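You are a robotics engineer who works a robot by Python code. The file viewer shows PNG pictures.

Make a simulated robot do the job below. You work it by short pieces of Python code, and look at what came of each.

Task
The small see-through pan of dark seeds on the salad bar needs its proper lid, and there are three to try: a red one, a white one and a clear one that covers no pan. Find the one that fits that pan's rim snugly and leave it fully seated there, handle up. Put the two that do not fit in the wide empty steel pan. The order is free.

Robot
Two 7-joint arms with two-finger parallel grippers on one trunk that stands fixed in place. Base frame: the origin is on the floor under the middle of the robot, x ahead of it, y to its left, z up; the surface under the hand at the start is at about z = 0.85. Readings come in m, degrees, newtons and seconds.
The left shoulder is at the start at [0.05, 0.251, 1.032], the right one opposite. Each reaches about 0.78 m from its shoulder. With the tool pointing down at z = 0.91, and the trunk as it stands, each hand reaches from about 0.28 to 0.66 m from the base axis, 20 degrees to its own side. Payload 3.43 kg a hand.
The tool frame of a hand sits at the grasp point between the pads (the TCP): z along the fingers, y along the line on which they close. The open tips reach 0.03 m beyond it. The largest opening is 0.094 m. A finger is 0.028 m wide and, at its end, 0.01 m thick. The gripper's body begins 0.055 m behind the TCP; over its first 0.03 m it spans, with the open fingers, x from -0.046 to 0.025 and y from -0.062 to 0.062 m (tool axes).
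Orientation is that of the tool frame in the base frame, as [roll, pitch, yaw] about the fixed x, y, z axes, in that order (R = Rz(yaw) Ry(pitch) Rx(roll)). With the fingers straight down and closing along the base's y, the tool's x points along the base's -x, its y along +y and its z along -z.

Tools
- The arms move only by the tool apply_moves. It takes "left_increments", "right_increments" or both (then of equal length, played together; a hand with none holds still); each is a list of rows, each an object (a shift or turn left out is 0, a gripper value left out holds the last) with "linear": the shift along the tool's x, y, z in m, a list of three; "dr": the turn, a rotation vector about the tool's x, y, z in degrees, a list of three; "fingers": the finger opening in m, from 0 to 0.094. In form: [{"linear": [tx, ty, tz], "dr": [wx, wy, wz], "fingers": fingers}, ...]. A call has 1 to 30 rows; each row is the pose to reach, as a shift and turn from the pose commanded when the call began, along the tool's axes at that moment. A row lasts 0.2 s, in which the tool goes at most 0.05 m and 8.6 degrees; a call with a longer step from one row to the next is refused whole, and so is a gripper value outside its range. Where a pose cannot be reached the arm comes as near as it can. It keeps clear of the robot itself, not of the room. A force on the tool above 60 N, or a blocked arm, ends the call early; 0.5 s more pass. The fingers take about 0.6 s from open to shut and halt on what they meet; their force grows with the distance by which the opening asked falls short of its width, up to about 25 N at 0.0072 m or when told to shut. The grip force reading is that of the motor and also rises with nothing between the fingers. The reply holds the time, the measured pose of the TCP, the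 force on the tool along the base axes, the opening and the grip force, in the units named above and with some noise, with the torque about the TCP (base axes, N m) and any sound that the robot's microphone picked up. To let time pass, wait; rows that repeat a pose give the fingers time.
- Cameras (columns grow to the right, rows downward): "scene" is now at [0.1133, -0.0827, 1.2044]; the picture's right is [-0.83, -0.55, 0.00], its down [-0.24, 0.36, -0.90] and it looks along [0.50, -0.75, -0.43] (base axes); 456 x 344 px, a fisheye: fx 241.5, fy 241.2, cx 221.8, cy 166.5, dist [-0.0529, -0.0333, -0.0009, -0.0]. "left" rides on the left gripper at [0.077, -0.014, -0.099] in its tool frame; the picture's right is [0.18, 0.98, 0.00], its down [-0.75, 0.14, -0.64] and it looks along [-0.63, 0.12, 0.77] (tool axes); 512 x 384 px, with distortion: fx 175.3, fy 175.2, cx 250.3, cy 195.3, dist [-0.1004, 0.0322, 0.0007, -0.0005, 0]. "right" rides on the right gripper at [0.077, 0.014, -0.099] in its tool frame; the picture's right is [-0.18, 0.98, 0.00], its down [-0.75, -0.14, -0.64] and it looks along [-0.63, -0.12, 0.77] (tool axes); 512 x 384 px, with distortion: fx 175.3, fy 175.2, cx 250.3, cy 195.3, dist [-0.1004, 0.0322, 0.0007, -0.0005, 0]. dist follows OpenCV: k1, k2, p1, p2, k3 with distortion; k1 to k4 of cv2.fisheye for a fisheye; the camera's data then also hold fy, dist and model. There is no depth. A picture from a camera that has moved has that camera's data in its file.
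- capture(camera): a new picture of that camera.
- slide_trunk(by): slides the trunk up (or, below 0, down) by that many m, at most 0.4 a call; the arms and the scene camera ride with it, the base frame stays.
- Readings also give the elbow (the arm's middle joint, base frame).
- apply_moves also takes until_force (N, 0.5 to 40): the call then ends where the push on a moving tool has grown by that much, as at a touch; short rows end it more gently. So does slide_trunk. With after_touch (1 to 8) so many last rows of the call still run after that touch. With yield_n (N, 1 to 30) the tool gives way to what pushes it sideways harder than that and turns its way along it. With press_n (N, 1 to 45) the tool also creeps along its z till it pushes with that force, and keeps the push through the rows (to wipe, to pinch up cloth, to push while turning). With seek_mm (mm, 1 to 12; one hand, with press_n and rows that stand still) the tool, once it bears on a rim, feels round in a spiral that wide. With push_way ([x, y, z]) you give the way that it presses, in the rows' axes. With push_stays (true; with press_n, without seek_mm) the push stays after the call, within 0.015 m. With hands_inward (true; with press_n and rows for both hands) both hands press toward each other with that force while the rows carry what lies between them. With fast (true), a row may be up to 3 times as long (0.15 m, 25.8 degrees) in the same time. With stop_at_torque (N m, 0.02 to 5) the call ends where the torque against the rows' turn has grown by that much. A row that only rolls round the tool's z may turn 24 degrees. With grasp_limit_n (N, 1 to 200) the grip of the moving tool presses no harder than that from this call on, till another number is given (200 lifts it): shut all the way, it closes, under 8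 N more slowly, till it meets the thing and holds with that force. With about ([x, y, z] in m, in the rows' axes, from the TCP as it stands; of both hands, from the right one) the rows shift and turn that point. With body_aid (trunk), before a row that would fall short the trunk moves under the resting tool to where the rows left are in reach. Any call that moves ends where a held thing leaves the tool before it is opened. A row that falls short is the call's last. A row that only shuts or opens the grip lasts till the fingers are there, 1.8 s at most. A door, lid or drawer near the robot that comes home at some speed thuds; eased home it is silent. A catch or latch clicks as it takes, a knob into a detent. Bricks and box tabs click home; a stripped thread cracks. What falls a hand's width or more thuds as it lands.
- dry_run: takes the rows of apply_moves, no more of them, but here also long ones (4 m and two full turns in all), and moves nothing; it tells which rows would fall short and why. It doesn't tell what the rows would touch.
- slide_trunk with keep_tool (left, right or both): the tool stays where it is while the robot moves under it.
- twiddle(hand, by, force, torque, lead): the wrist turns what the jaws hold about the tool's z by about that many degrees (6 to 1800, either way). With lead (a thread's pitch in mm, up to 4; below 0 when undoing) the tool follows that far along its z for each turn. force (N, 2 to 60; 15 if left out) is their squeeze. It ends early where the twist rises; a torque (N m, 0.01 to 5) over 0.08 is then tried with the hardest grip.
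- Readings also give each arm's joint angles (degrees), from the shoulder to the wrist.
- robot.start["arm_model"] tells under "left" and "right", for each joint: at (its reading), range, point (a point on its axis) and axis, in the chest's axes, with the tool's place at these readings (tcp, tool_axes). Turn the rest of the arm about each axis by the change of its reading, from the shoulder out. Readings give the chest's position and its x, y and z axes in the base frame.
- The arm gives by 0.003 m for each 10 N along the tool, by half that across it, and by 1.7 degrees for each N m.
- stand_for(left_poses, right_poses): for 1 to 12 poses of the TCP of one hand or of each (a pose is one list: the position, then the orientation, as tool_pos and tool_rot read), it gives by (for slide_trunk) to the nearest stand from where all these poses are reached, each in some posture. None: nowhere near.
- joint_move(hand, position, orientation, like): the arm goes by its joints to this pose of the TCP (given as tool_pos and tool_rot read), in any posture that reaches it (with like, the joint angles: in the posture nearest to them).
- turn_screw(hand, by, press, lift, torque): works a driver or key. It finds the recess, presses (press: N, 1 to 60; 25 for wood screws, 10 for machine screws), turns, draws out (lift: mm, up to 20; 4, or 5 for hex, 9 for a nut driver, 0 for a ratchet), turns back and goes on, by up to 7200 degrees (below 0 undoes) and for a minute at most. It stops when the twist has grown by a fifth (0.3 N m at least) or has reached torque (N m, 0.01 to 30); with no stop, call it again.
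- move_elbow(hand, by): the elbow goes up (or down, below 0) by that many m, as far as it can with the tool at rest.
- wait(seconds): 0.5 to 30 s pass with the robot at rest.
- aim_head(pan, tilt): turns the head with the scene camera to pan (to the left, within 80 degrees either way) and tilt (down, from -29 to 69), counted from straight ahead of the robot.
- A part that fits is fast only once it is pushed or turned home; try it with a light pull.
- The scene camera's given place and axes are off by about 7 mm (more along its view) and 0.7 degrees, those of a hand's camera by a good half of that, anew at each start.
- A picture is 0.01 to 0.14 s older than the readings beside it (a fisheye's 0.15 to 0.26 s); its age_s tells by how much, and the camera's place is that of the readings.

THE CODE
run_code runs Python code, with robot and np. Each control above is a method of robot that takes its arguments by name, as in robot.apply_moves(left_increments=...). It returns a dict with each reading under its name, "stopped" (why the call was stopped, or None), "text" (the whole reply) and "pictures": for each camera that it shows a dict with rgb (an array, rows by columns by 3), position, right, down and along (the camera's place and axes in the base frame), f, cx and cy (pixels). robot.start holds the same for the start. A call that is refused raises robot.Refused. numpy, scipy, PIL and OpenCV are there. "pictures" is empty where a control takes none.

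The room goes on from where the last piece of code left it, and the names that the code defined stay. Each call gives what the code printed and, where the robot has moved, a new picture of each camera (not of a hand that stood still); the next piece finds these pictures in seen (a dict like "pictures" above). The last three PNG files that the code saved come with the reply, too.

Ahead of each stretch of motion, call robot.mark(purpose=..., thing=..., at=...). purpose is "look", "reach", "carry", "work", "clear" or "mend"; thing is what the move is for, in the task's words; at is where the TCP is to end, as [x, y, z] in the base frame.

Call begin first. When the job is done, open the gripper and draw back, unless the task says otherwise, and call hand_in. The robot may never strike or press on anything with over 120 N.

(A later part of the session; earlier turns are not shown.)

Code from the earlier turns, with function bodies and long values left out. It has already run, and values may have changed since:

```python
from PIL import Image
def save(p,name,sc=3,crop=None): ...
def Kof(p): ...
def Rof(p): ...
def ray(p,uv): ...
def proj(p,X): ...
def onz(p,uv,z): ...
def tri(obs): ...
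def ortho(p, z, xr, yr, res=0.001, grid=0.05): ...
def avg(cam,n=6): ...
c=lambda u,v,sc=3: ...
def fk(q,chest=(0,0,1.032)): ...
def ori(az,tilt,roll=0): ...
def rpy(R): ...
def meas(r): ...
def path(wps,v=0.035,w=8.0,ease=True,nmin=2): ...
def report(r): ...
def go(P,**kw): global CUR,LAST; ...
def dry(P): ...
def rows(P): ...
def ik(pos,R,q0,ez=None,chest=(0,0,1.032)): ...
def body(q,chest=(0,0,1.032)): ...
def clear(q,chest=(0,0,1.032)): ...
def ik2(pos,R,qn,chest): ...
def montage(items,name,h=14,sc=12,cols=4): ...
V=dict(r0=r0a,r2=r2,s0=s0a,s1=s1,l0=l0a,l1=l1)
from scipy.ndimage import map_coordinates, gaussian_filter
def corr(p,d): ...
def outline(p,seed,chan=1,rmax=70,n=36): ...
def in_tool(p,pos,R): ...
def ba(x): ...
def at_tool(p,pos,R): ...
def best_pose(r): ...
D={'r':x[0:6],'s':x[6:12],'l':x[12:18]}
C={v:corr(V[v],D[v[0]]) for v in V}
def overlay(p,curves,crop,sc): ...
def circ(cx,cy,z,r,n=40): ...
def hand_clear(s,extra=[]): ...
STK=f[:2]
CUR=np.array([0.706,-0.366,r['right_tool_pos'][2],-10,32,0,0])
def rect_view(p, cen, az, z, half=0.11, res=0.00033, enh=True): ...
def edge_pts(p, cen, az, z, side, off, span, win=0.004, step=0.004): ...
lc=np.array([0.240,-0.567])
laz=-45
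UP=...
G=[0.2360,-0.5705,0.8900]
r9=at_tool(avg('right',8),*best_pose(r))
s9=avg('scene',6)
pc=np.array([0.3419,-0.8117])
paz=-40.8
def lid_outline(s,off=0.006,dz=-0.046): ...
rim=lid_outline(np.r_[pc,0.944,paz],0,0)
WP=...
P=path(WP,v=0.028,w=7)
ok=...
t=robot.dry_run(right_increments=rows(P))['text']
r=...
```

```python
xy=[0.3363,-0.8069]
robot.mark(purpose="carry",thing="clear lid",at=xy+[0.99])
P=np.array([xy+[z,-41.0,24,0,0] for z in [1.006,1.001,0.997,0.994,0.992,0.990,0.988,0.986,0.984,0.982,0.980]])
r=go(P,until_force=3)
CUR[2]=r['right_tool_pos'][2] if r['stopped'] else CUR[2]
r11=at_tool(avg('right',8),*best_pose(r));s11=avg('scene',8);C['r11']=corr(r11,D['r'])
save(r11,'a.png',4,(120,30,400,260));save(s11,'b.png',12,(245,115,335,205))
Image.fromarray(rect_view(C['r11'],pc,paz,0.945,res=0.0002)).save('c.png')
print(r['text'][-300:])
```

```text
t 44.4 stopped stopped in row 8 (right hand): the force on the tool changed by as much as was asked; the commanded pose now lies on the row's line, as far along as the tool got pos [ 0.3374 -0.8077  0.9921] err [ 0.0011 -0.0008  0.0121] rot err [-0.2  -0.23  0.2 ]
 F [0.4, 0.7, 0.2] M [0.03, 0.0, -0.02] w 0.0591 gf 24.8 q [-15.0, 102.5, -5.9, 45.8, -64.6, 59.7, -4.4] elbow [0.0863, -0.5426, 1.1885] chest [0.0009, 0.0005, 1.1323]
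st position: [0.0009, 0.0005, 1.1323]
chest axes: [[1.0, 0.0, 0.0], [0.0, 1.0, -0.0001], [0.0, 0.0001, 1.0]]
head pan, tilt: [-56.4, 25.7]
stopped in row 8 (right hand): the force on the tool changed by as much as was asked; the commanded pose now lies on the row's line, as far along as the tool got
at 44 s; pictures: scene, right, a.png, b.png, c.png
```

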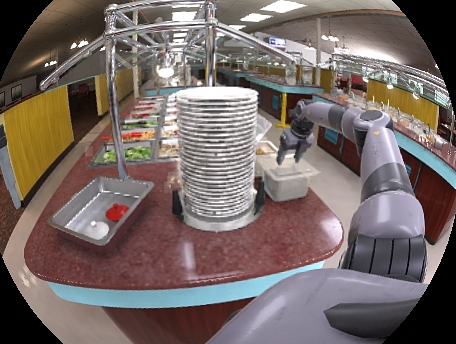

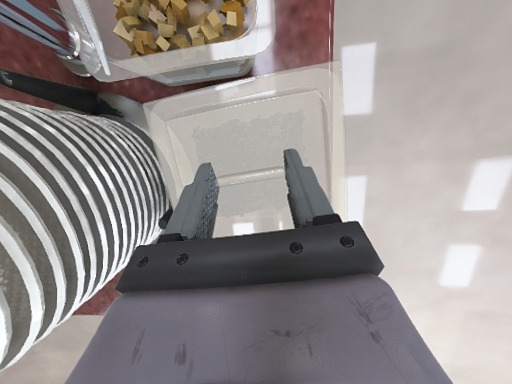

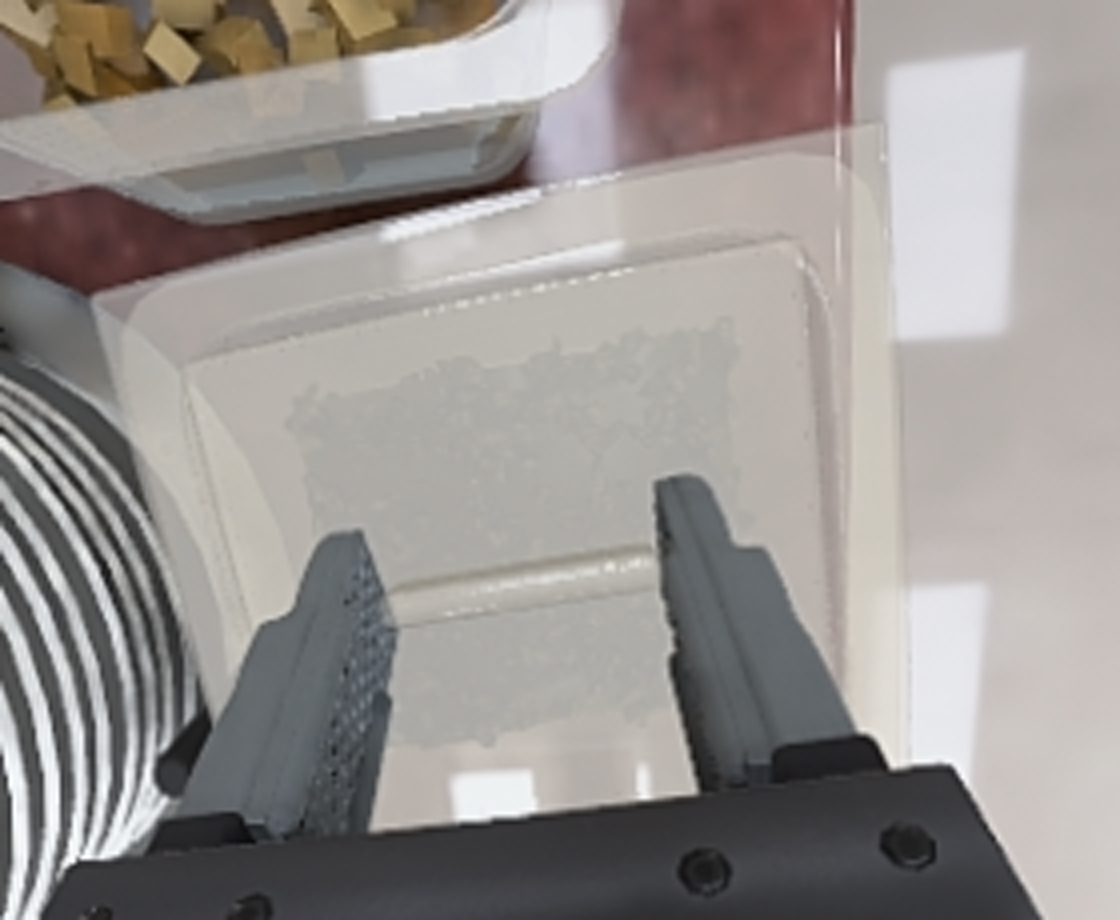

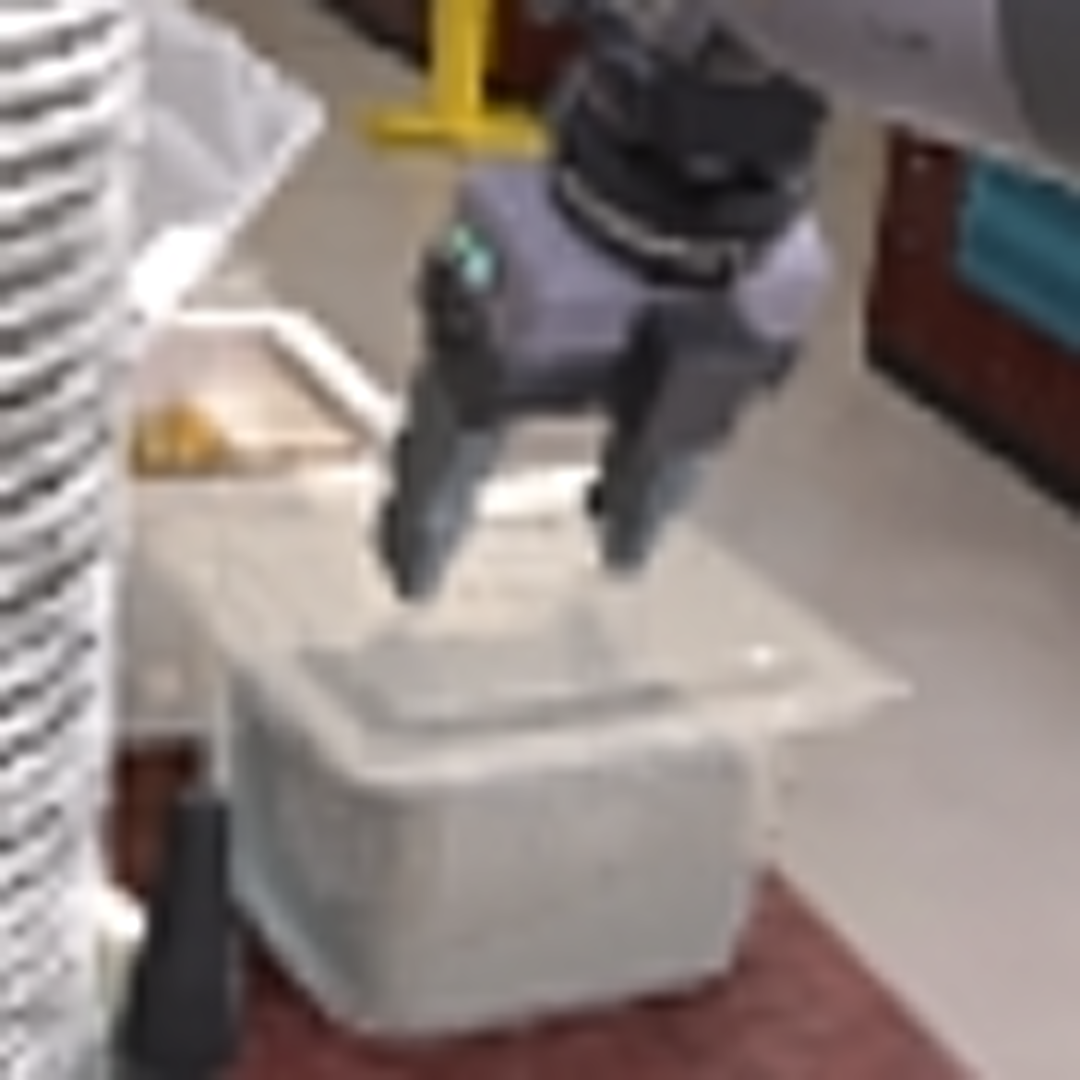

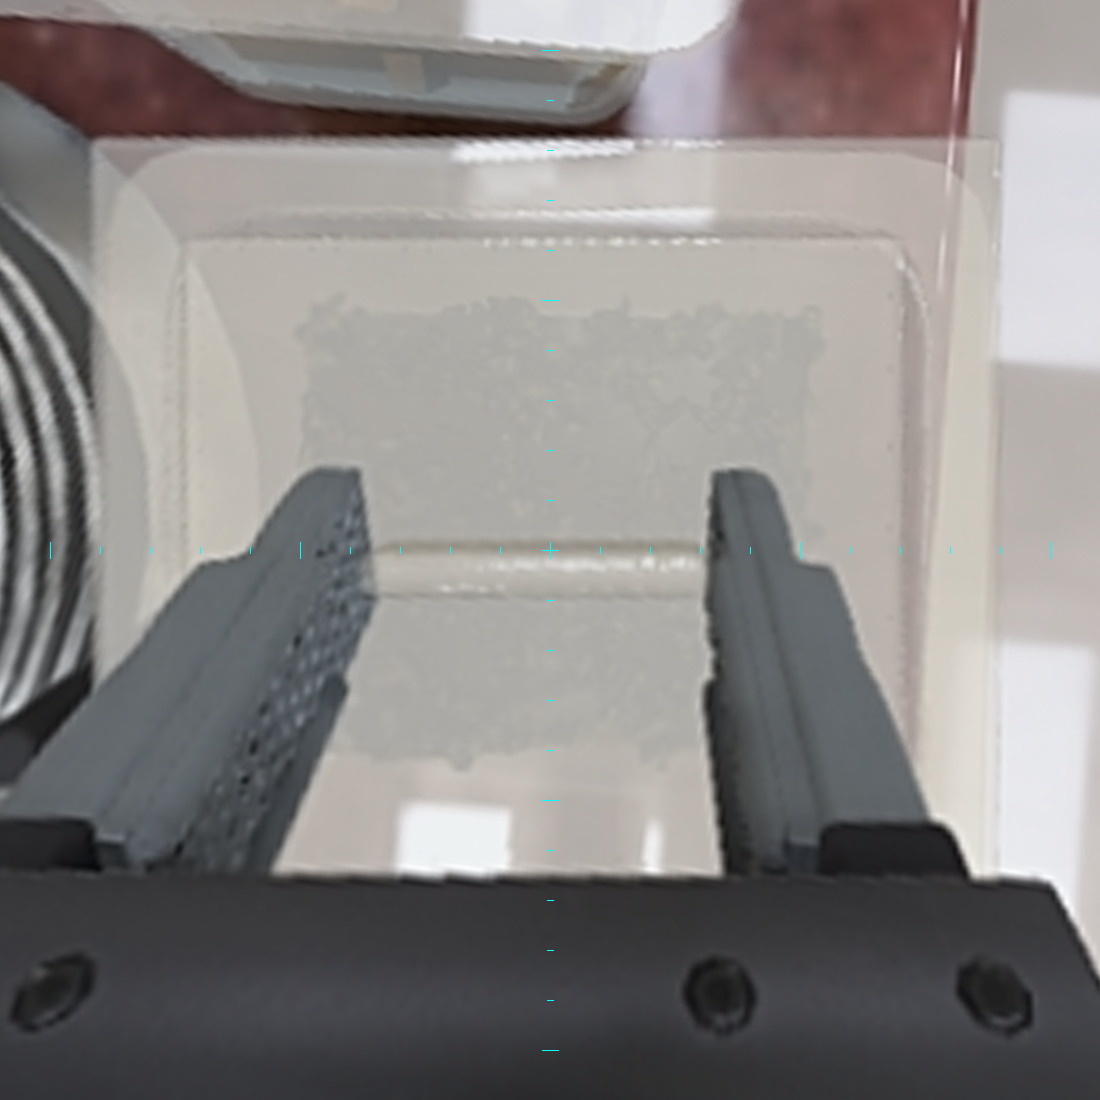

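```python
u=np.array([np.cos(np.radians(-41)),np.sin(np.radians(-41))]);v=np.array([-u[1],u[0]])
xy2=CUR[:2]-0.0015*u-0.0003*v;z0=CUR[2]
robot.mark(purpose="work",thing="clear lid",at=[float(xy2[0]),float(xy2[1]),0.991])
P=np.array([np.r_[xy2+k*u,z0+dz,-41,24,0,0] for dz,k in [(0.0002,0),(-0.0008,0.0001),(-0.0025,0.0004),(-0.004,0.0007),(-0.004,0.0007),(-0.004,0.0007)]])
r=go(P)
r12=at_tool(avg('right',8),*meas(r));C['r12']=corr(r12,D['r'])
Image.fromarray(rect_view(C['r12'],pc,paz,0.945,res=0.0002)).save('c.png')
print(r['text'][-200:])
# counter height from its grain, in two hand views
def hp(im): g=im.astype(float).mean(2);return gaussian_filter(g,1.5)-gaussian_filter(g,8)
for z in np.arange(0.838,0.853,0.002):
    a,b=[hp(ortho(C[k],z,(0.36,0.42),(-0.49,-0.42),0.0005,0)) for k in ['r2','r8']]
    print(round(z,3),round(np.corrcoef(a.ravel(),b.ravel())[0,1],2),end='; ')
```

```text
t 45.6 stopped None pos [ 0.3351 -0.8052  0.9918] err [-0.0004  0.0014  0.0037] rot err [-0.2  -0.23  0.2 ]
 F [-1.4, 0.1, 6.6] M [0.07, 0.1, 0.0] w 0.0591 gf 25.1 q [-13.2, 102.3, -7.3, 46.3, -65.2, 59.7, -4.1] elbow [0.0839, -0.5412, 1.189] chest [-0.0001, 0.0004, 1.1325]
0.0]
trunk travel left (down, up): [-0.348, 0.083]
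chest position: [-0.0001, 0.0004, 1.1325]
chest axes: [[1.0, 0.0, 0.0005], [0.0, 1.0, -0.0009], [-0.0005, 0.0009, 1.0]]
head pan, tilt: [-56.4, 25.7]
0.838 -0.16; 0.84 -0.11; 0.842 -0.03; 0.844 0.07; 0.846 0.11; 0.848 0.09; 0.85 0.08; 0.852 0.08;
at 46 s; pictures: scene, c.png
```

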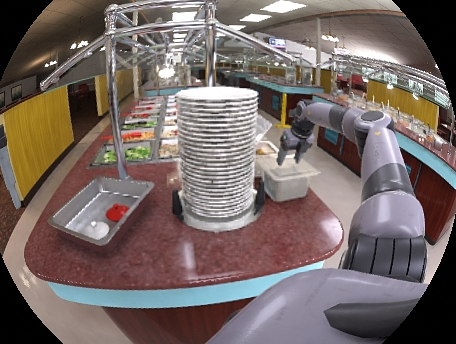

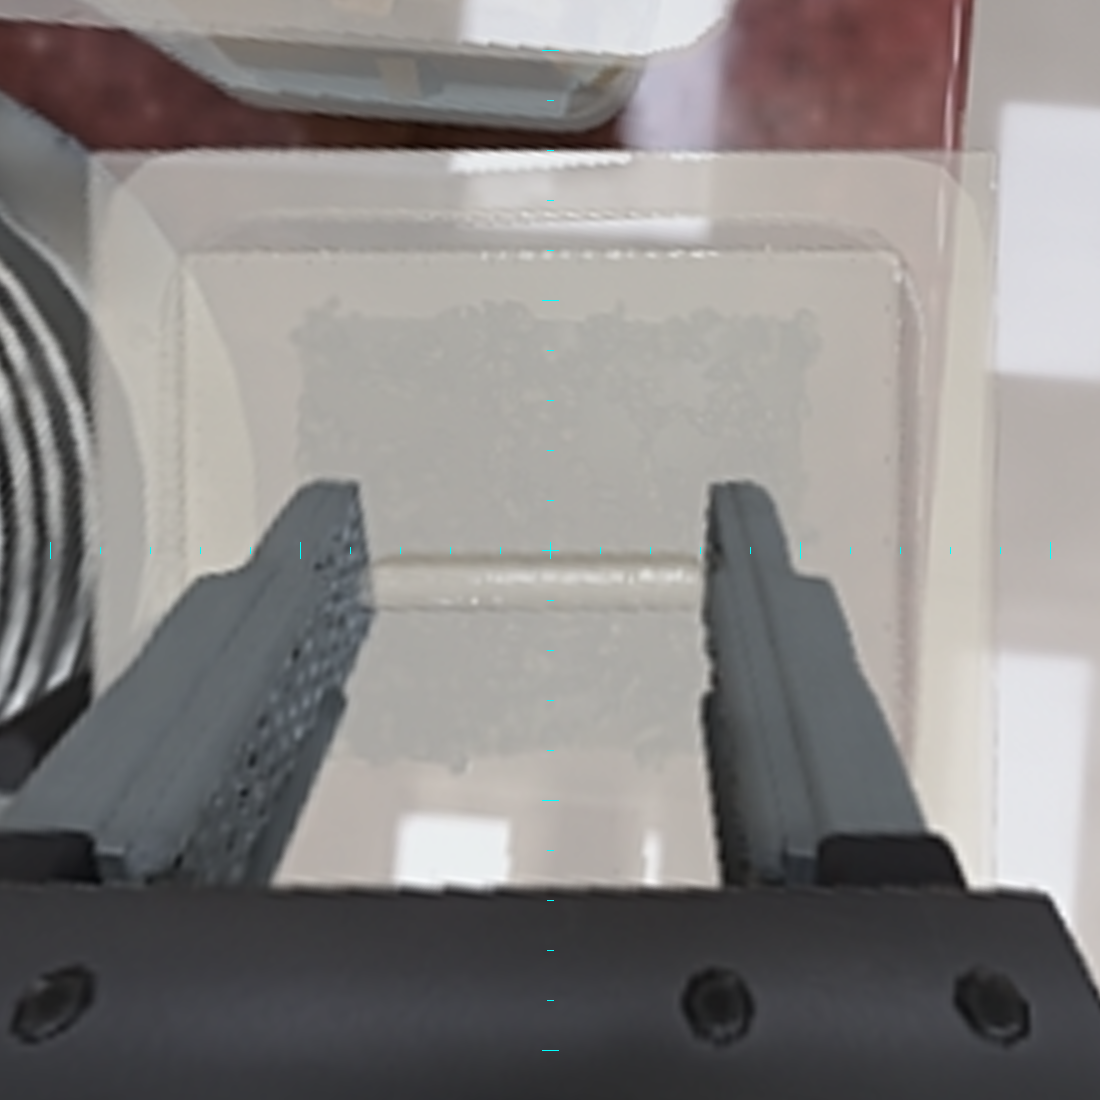

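```python
END=[0.285,-0.765,1.09]
robot.mark(purpose="clear",thing="clear lid",at=END)
P=np.array([np.r_[xy2,z0-0.0008,-41,24,0,0.084],np.r_[xy2,z0-0.0008,-41,24,0,0.084],np.r_[xy2,z0-0.0005,-41,24,0,0.084],np.r_[xy2-0.001*u,z0+0.008,-41,24,0,0.088],np.r_[xy2-0.006*u,z0+0.026,-41,24,0,0.092],np.r_[xy2-0.018*u,z0+0.05,-41,24,0,0.094],np.r_[xy2-0.038*u,z0+0.074,-41,24,0,0.094],np.r_[xy2-0.057*u,z0+0.091,-41,24,0,0.094],END+[-41,24,0,0.094]])
t=robot.dry_run(right_increments=rows(P))['text'];print(t,min(hand_clear(s) for s in P))
if 'every row' in t:
    r=go(P)
    r13=at_tool(avg('right',8),*best_pose(r));s13=avg('scene',8);C['r13']=corr(r13,D['r'])
    save(r13,'a.png',4,(120,0,400,240));save(s13,'b.png',3)
    Image.fromarray(rect_view(C['r13'],pc,paz,0.946,res=0.0002)).save('c.png')
```

```text
every row is in reach 0.060457912903047924
t 47.8 stopped None pos [ 0.2849 -0.7639  1.0901] err [-0.0001  0.0011  0.0001] rot err [-0.2  -0.23 -0.2 ]
 F [0.6, -0.5, 0.5] M [0.01, 0.0, -0.03] w 0.0921 gf 0.0 q [23.7, 118.7, -39.8, 67.2, -62.2, 64.6, 2.9] elbow [0.0129, -0.5181, 1.2618] chest [0.0004, -0.0002, 1.1334]
at 48 s; pictures: scene, right, a.png, b.png, c.png
```

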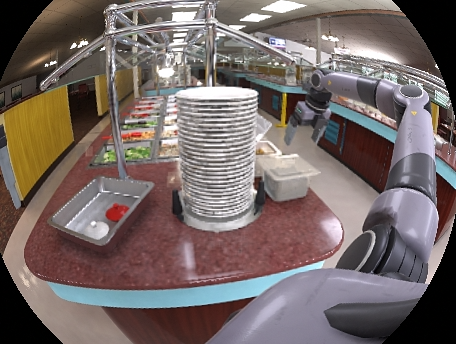

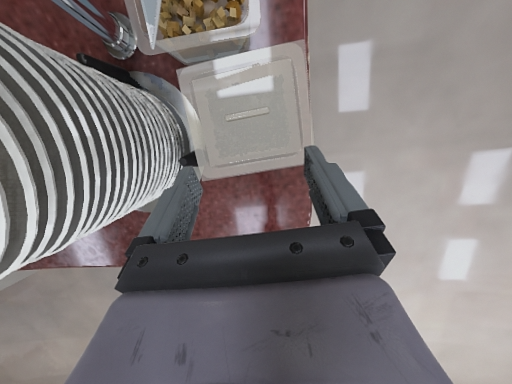

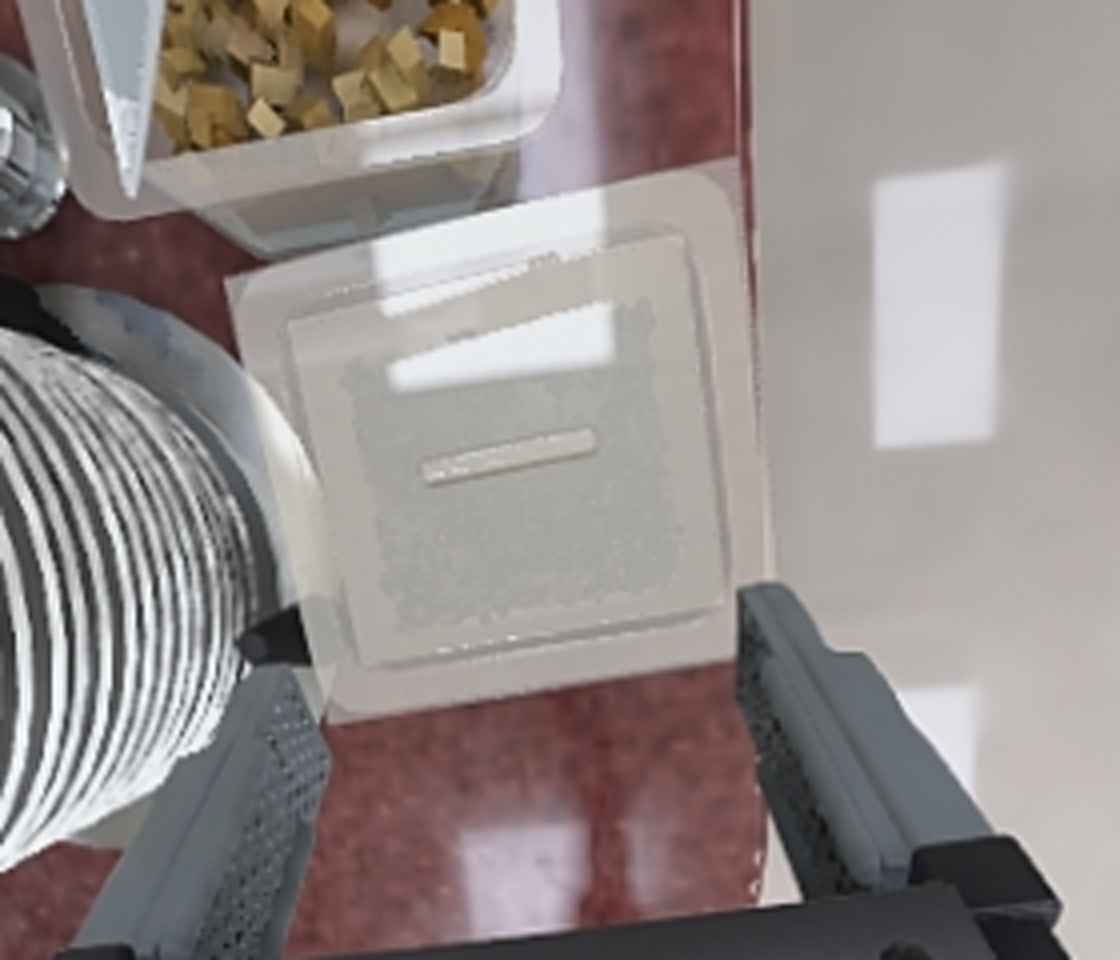

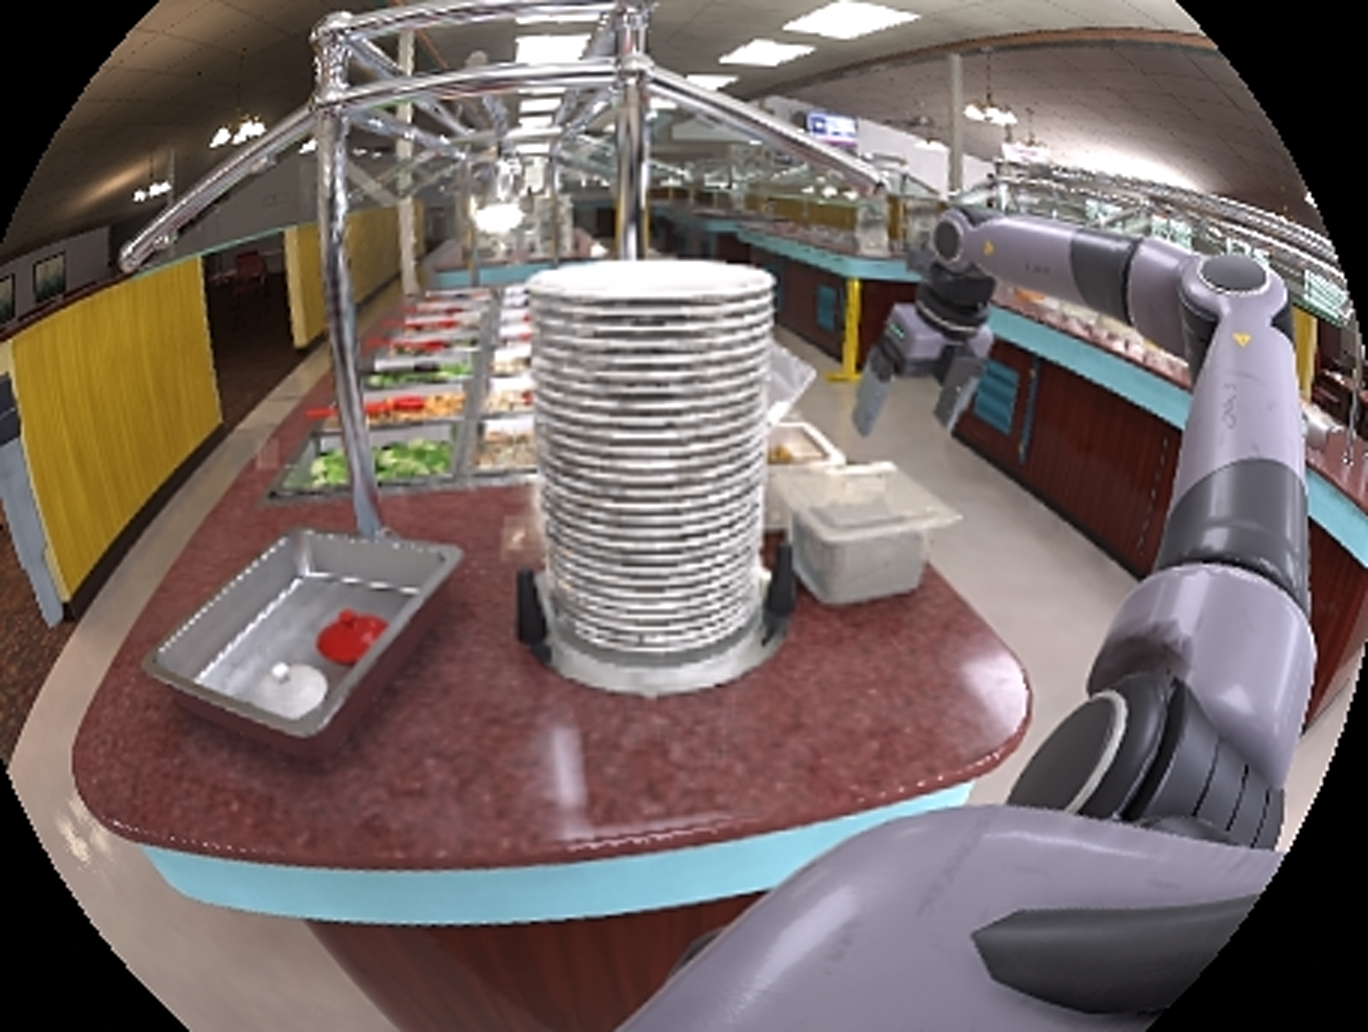

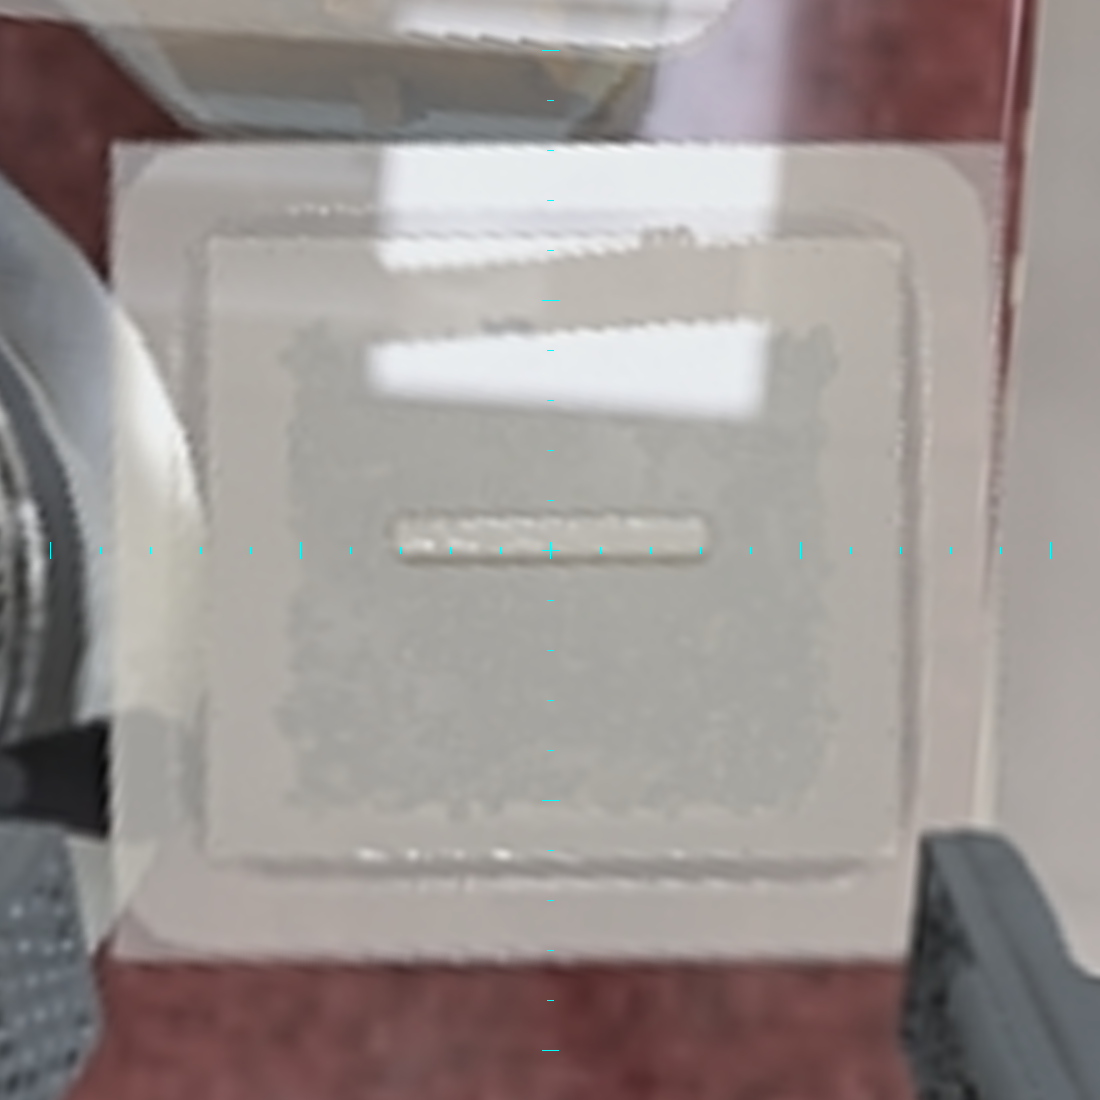

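Request:
hand_in()

```text
Handed in.
```

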